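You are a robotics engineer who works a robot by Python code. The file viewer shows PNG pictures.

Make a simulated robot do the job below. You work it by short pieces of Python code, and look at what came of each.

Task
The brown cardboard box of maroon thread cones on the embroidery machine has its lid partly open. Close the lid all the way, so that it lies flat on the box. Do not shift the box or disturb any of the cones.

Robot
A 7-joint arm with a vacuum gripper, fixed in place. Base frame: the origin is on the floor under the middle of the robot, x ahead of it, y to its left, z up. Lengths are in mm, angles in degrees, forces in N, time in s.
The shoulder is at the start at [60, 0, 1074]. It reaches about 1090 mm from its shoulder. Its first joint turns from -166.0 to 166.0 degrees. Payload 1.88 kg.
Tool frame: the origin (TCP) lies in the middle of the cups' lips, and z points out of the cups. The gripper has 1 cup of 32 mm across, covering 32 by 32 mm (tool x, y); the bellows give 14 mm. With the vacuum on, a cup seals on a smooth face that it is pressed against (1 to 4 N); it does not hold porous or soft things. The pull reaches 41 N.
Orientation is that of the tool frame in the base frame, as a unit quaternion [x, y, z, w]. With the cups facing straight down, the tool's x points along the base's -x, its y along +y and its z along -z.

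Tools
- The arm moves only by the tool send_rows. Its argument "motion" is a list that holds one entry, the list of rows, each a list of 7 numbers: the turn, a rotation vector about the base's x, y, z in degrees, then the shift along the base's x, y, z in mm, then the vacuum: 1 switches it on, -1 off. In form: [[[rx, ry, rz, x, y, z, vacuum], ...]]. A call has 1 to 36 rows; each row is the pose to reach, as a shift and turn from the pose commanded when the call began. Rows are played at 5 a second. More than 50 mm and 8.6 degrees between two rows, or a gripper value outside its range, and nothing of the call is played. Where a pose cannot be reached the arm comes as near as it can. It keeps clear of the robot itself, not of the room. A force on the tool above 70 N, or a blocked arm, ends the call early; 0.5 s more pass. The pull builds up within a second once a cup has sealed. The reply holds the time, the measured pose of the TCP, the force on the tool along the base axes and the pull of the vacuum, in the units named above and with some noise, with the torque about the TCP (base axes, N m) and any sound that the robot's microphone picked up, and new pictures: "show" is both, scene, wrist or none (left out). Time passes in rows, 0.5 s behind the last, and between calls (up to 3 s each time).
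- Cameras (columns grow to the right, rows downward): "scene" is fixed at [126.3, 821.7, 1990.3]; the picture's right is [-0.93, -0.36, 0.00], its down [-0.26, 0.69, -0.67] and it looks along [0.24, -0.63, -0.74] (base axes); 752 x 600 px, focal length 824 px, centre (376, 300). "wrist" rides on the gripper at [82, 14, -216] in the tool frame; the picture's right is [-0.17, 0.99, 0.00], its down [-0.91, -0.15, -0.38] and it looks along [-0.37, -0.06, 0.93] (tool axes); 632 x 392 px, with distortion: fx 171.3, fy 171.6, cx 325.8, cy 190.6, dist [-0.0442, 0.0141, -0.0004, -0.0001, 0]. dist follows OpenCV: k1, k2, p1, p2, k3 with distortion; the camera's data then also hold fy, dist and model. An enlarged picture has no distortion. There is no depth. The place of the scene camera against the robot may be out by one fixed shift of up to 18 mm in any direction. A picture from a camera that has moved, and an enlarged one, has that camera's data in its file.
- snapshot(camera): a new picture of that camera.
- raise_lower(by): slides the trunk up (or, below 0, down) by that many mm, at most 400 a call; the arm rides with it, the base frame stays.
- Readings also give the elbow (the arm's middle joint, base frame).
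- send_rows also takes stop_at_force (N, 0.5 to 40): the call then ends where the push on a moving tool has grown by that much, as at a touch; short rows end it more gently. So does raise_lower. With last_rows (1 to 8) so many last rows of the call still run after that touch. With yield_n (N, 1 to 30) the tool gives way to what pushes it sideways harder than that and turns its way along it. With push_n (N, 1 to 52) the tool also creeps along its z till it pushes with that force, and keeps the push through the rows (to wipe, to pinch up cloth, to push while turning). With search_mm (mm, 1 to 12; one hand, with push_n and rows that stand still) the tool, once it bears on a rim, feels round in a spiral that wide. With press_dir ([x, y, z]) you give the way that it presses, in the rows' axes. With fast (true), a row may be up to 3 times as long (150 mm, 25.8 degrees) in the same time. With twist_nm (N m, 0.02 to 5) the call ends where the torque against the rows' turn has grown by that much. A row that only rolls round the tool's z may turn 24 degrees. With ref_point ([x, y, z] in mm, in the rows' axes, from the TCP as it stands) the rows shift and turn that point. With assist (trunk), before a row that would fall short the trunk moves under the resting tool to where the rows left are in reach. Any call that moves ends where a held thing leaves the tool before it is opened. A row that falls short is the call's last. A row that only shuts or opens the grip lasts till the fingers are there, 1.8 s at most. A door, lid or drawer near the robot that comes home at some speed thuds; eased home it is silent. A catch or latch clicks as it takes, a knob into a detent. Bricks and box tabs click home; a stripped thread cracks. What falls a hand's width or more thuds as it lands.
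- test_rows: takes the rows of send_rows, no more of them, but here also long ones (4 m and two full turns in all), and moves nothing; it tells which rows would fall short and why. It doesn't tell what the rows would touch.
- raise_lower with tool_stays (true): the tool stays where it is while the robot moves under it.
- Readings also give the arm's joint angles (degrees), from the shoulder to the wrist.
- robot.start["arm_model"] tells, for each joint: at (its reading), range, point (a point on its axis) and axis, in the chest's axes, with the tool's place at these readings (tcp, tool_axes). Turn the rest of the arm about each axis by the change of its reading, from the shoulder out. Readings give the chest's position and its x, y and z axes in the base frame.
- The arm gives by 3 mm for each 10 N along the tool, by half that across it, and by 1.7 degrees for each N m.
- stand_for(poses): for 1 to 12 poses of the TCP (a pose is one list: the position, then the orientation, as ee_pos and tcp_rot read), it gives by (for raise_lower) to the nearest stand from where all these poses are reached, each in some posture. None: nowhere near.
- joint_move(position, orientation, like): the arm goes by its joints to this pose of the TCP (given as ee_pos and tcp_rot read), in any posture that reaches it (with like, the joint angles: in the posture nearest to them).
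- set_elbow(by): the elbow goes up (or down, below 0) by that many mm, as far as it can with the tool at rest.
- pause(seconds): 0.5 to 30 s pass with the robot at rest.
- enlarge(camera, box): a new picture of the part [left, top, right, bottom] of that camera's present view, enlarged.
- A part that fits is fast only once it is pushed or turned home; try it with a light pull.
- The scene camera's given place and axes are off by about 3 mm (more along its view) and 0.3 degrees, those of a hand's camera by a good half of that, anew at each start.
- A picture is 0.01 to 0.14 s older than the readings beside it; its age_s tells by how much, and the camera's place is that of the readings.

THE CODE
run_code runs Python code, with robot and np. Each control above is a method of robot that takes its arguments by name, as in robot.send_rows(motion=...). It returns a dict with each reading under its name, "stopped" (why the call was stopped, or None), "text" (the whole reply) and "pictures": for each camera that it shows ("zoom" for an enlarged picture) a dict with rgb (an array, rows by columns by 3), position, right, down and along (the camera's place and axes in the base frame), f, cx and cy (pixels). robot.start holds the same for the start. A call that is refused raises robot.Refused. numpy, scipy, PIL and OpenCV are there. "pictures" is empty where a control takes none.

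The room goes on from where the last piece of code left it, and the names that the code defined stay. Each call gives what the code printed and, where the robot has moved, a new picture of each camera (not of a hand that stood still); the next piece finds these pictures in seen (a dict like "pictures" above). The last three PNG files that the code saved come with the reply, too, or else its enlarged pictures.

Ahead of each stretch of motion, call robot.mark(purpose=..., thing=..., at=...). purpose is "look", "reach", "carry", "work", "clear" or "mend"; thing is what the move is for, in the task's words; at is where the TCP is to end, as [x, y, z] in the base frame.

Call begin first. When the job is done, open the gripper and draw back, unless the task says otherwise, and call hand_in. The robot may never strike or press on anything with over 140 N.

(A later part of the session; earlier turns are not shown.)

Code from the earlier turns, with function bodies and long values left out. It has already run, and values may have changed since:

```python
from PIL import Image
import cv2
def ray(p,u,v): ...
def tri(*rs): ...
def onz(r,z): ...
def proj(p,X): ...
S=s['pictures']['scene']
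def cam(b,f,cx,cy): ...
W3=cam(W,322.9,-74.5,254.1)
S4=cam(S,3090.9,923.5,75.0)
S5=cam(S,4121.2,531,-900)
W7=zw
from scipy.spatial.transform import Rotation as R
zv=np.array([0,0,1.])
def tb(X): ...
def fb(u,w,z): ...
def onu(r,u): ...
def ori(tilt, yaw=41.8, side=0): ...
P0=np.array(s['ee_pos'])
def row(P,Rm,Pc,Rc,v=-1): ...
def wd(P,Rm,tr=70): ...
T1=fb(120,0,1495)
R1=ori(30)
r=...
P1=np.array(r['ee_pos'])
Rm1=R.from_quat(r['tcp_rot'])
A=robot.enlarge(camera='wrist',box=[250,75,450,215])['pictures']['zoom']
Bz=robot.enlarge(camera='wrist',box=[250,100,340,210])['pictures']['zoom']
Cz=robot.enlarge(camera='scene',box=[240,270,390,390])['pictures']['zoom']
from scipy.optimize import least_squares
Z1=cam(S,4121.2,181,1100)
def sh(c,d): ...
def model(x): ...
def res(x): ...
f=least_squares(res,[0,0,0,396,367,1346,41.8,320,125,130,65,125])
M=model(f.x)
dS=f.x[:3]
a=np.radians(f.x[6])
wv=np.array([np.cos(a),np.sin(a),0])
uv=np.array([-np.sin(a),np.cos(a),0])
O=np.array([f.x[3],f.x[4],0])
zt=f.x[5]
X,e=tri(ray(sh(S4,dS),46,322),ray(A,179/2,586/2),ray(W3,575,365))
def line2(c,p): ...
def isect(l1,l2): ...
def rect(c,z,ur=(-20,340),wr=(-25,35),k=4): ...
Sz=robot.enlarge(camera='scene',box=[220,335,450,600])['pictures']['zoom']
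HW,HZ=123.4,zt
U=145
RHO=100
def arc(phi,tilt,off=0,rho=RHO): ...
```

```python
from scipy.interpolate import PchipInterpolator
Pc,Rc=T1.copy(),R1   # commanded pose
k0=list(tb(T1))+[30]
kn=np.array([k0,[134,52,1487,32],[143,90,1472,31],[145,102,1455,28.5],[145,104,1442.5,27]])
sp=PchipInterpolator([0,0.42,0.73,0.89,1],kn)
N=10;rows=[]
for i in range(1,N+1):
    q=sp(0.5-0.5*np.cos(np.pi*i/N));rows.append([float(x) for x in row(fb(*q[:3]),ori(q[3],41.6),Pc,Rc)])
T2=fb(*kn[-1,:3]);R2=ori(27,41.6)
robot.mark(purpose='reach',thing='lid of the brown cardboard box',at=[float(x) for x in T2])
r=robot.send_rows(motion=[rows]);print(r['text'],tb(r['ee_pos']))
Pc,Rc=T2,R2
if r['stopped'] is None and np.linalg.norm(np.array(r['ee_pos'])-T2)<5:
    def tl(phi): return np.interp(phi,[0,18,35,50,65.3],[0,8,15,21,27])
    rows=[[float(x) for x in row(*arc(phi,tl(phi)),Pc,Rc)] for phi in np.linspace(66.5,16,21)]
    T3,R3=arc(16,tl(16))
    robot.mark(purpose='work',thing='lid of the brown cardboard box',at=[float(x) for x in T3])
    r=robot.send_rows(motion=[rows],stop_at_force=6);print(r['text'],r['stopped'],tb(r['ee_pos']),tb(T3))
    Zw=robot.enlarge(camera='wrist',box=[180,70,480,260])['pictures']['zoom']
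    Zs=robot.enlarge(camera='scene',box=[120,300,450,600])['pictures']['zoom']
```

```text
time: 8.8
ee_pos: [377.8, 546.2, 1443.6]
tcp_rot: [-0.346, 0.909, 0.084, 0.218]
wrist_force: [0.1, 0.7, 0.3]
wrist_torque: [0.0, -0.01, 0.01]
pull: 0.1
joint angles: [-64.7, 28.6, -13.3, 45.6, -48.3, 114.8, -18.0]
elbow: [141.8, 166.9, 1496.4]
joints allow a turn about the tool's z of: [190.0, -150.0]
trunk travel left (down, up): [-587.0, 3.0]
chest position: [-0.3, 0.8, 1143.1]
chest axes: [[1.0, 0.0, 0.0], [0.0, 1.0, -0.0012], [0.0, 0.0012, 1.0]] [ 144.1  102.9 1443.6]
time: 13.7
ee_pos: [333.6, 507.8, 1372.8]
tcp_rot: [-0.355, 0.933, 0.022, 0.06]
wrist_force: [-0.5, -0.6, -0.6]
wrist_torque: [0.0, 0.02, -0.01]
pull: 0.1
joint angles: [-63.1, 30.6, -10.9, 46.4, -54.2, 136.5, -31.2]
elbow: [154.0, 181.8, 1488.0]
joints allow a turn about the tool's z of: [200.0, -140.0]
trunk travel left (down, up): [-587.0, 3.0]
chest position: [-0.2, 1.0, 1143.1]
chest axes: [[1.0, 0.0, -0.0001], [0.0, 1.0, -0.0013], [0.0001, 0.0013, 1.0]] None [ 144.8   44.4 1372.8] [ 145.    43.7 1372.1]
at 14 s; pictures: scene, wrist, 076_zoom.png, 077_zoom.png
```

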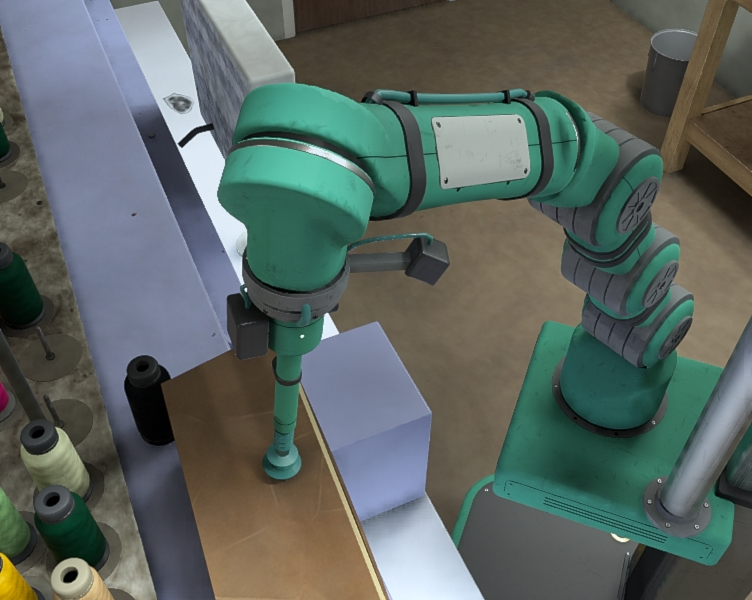

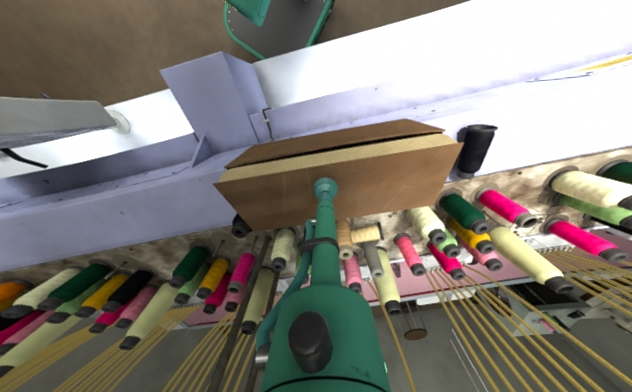

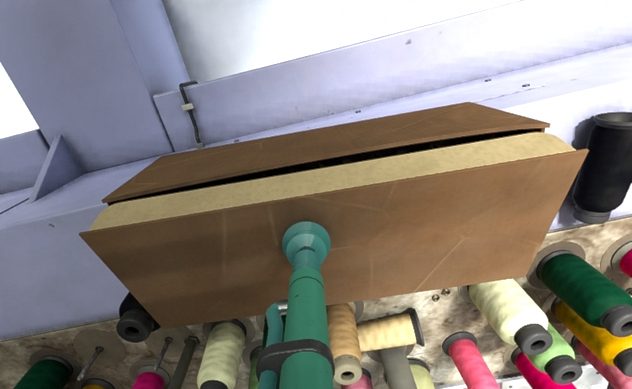

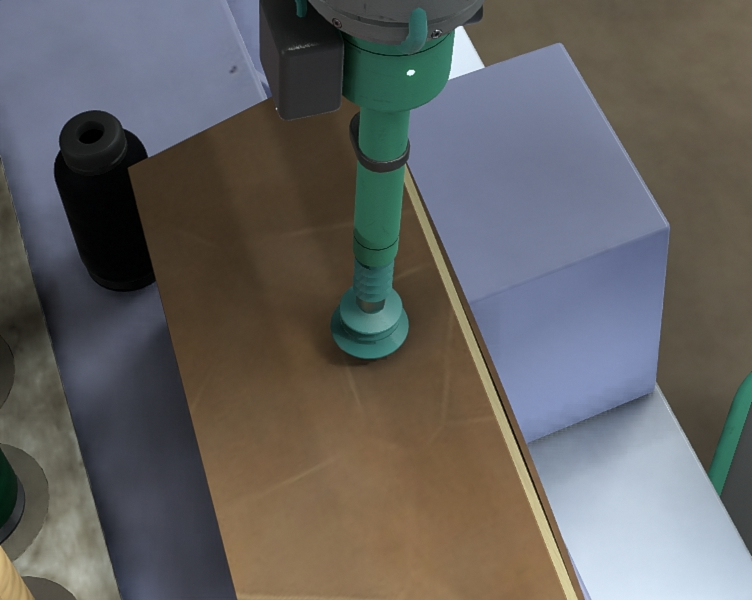

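```python
Pc,Rc=T3,R3
poses=[arc(phi,tl(phi)) for phi in np.linspace(14,0,8)]
Pe,Re=poses[-1]
poses+=[(Pe-[0,0,d],Re) for d in np.arange(1.5,15.1,1.5)]
rows=[[float(x) for x in row(P,Rm,Pc,Rc)] for P,Rm in poses]
robot.mark(purpose='work',thing='lid of the brown cardboard box',at=[float(x) for x in Pe-[0,0,6]])
r=robot.send_rows(motion=[rows],stop_at_force=7);print(r['text'],r['stopped'],tb(r['ee_pos']))
Zw=robot.enlarge(camera='wrist',box=[180,70,480,260])['pictures']['zoom']
Zs=robot.enlarge(camera='scene',box=[120,300,450,600])['pictures']['zoom']
```

```text
time: 17.7
ee_pos: [330.8, 503.1, 1331.6]
tcp_rot: [-0.352, 0.936, 0.002, 0.003]
wrist_force: [0.8, 0.2, 4.1]
wrist_torque: [-0.01, 0.06, -0.03]
pull: 0.0
joint angles: [-61.8, 31.7, -8.7, 48.4, -52.9, 138.4, -32.3]
elbow: [162.0, 190.1, 1481.7]
joints allow a turn about the tool's z of: [220.0, -140.0]
trunk travel left (down, up): [-587.0, 3.0]
chest position: [-0.1, 0.8, 1143.1]
chest axes: [[1.0, 0.0, -0.0001], [0.0, 1.0, -0.0011], [0.0001, 0.0011, 1.0]]
heard: click None [ 143.1   39.2 1331.6]
at 18 s; pictures: scene, wrist, 080_zoom.png, 081_zoom.png
```

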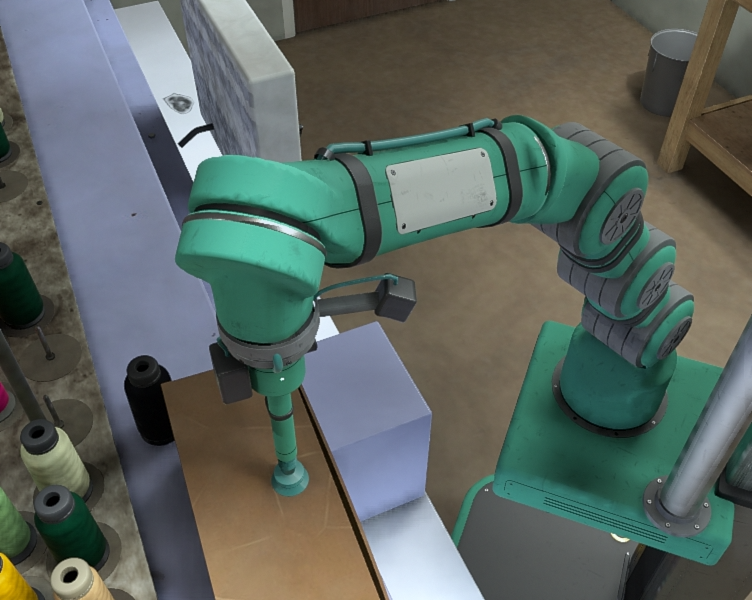

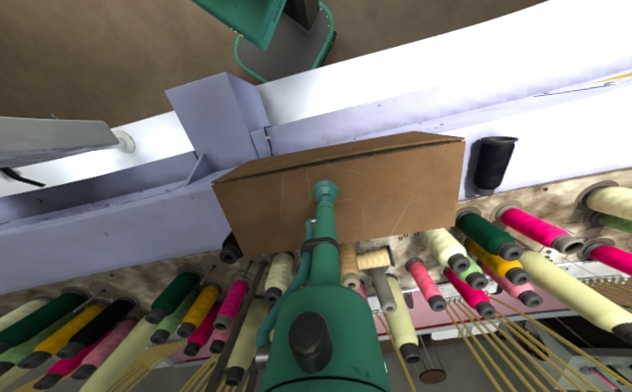

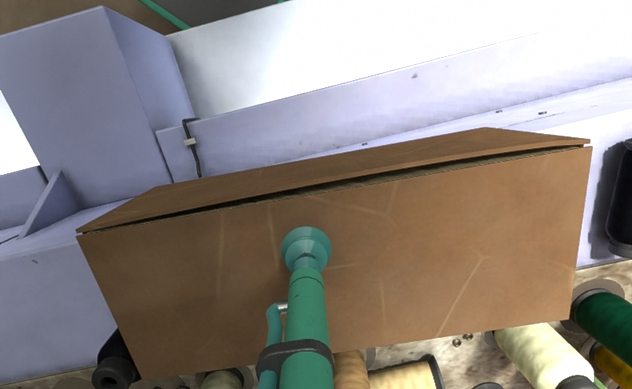

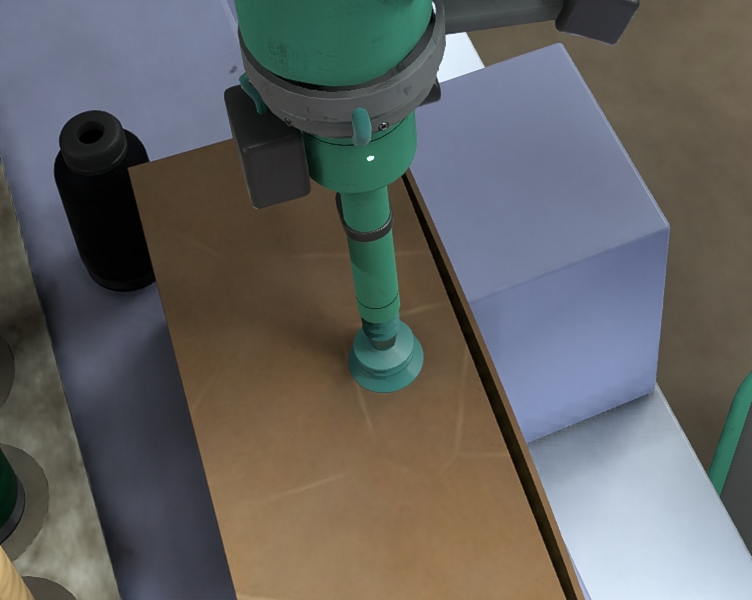

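```python
Za=robot.enlarge(camera='wrist',box=[195,155,255,205])['pictures']['zoom']
Zb=robot.enlarge(camera='wrist',box=[425,118,485,163])['pictures']['zoom']
print(proj(Za,[M['c0'],M['b0']]),proj(Zb,[M['c1'],M['b1']]))
print('lid edge',isect(line2(sh(Zs,dS),(484,388)),line2(Zw,(400,179))),'wall',isect(line2(sh(Zs,dS),(505,388)),line2(Zw,(400,165))))
```

```text
[[201.6 199.4]
 [515.   37. ]] [[401.2 163. ]
 [-44.1 114.4]]
lid edge [   3.9 1345.4] wall [  -4.4 1346. ]
at 18 s; pictures: 083_zoom.png, 084_zoom.png
```

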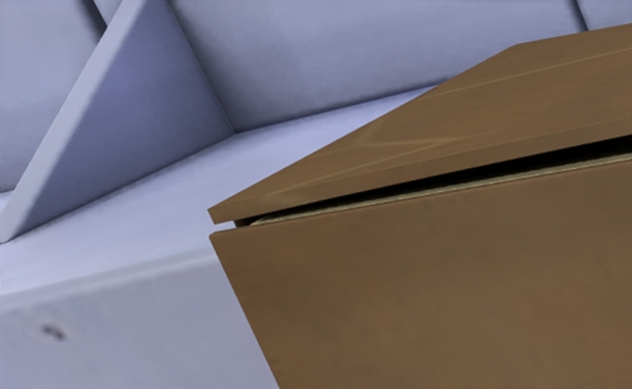

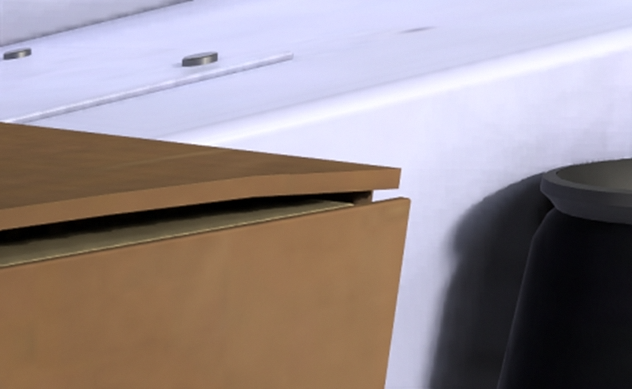

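```python
Pc,Rc=poses[-1]
q0=tb(Pc)
kn=np.array([[q0[0],q0[1],q0[2],0],[145,39,1351,1],[140,10,1388,7],[115,-100,1440,15]])
sp=PchipInterpolator([0,0.17,0.42,1],kn)
N=11;rows=[]
for i in range(1,N+1):
    q=sp(0.5-0.5*np.cos(np.pi*i/N));rows.append([float(x) for x in row(fb(*q[:3]),ori(q[3],41.6),Pc,Rc)])
tt=robot.test_rows(motion=[rows]);print(tt['text'])
if 'every row is in reach' in tt['text']:
    robot.mark(purpose='clear',thing='lid of the brown cardboard box',at=[float(x) for x in fb(*kn[-1,:3])])
    r=robot.send_rows(motion=[rows]);print(r['text'],tb(r['ee_pos']))
    Zw=robot.enlarge(camera='wrist',box=[220,120,470,280])['pictures']['zoom']
    Zs=robot.enlarge(camera='scene',box=[120,270,450,600])['pictures']['zoom']
    Zs2=robot.enlarge(camera='scene',box=[150,280,310,440])['pictures']['zoom']
```

```text
every row is in reach
time: 20.3
ee_pos: [245.4, 388.6, 1443.7]
tcp_rot: [-0.353, 0.926, 0.047, 0.123]
wrist_force: [0.1, 0.3, -0.2]
wrist_torque: [-0.03, 0.01, 0.02]
pull: 0.1
joint angles: [-69.3, 3.0, -9.8, 72.2, -51.6, 126.1, -19.0]
elbow: [70.5, 23.5, 1544.9]
joints allow a turn about the tool's z of: [190.0, -150.0]
trunk travel left (down, up): [-587.0, 3.0]
chest position: [-0.5, 0.5, 1143.1]
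chest axes: [[1.0, 0.0, 0.0002], [0.0, 1.0, -0.0008], [-0.0002, 0.0008, 1.0]] [ 114.3 -100.7 1443.7]
at 20 s; pictures: scene, wrist, 087_zoom.png, 088_zoom.png, 089_zoom.png
```

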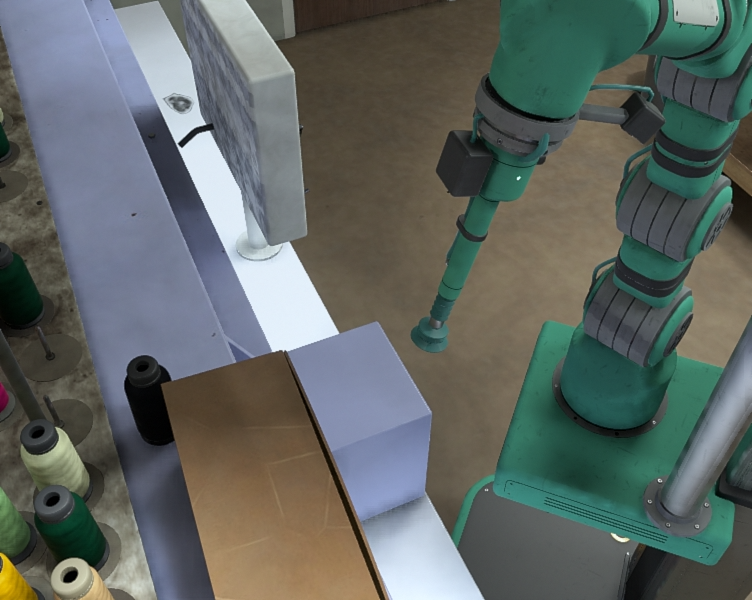

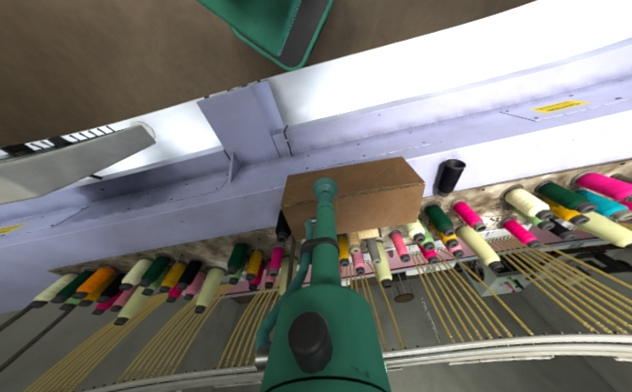

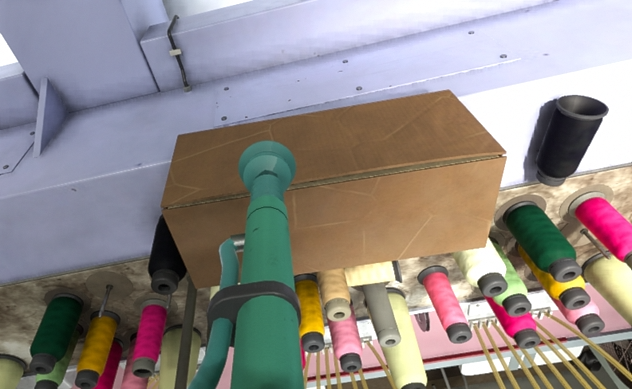

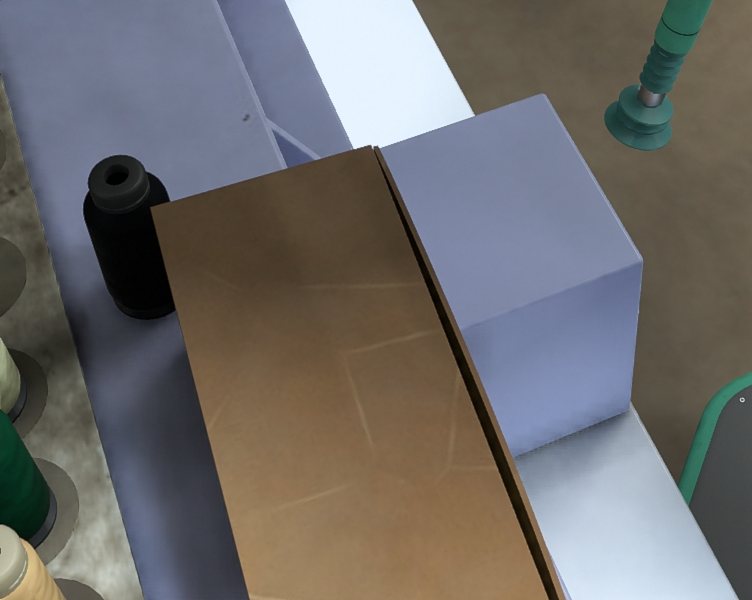

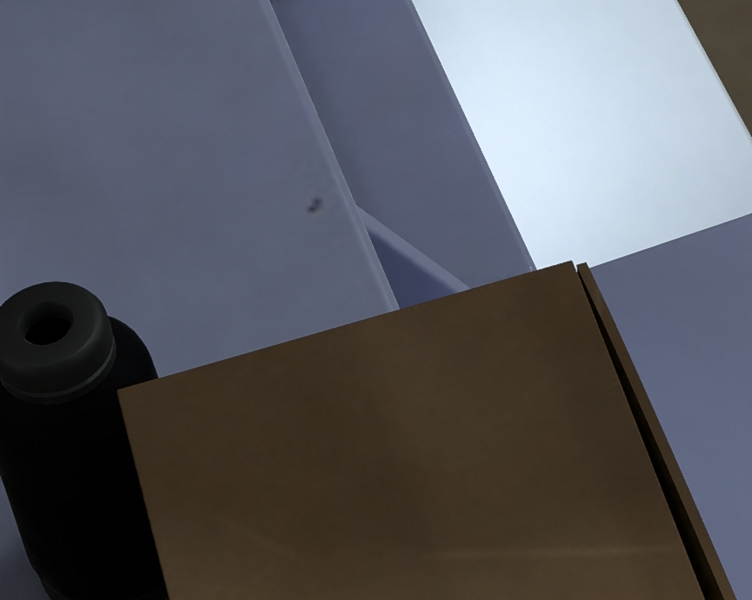

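Request:
hand_in()

```text
Handed in.
```

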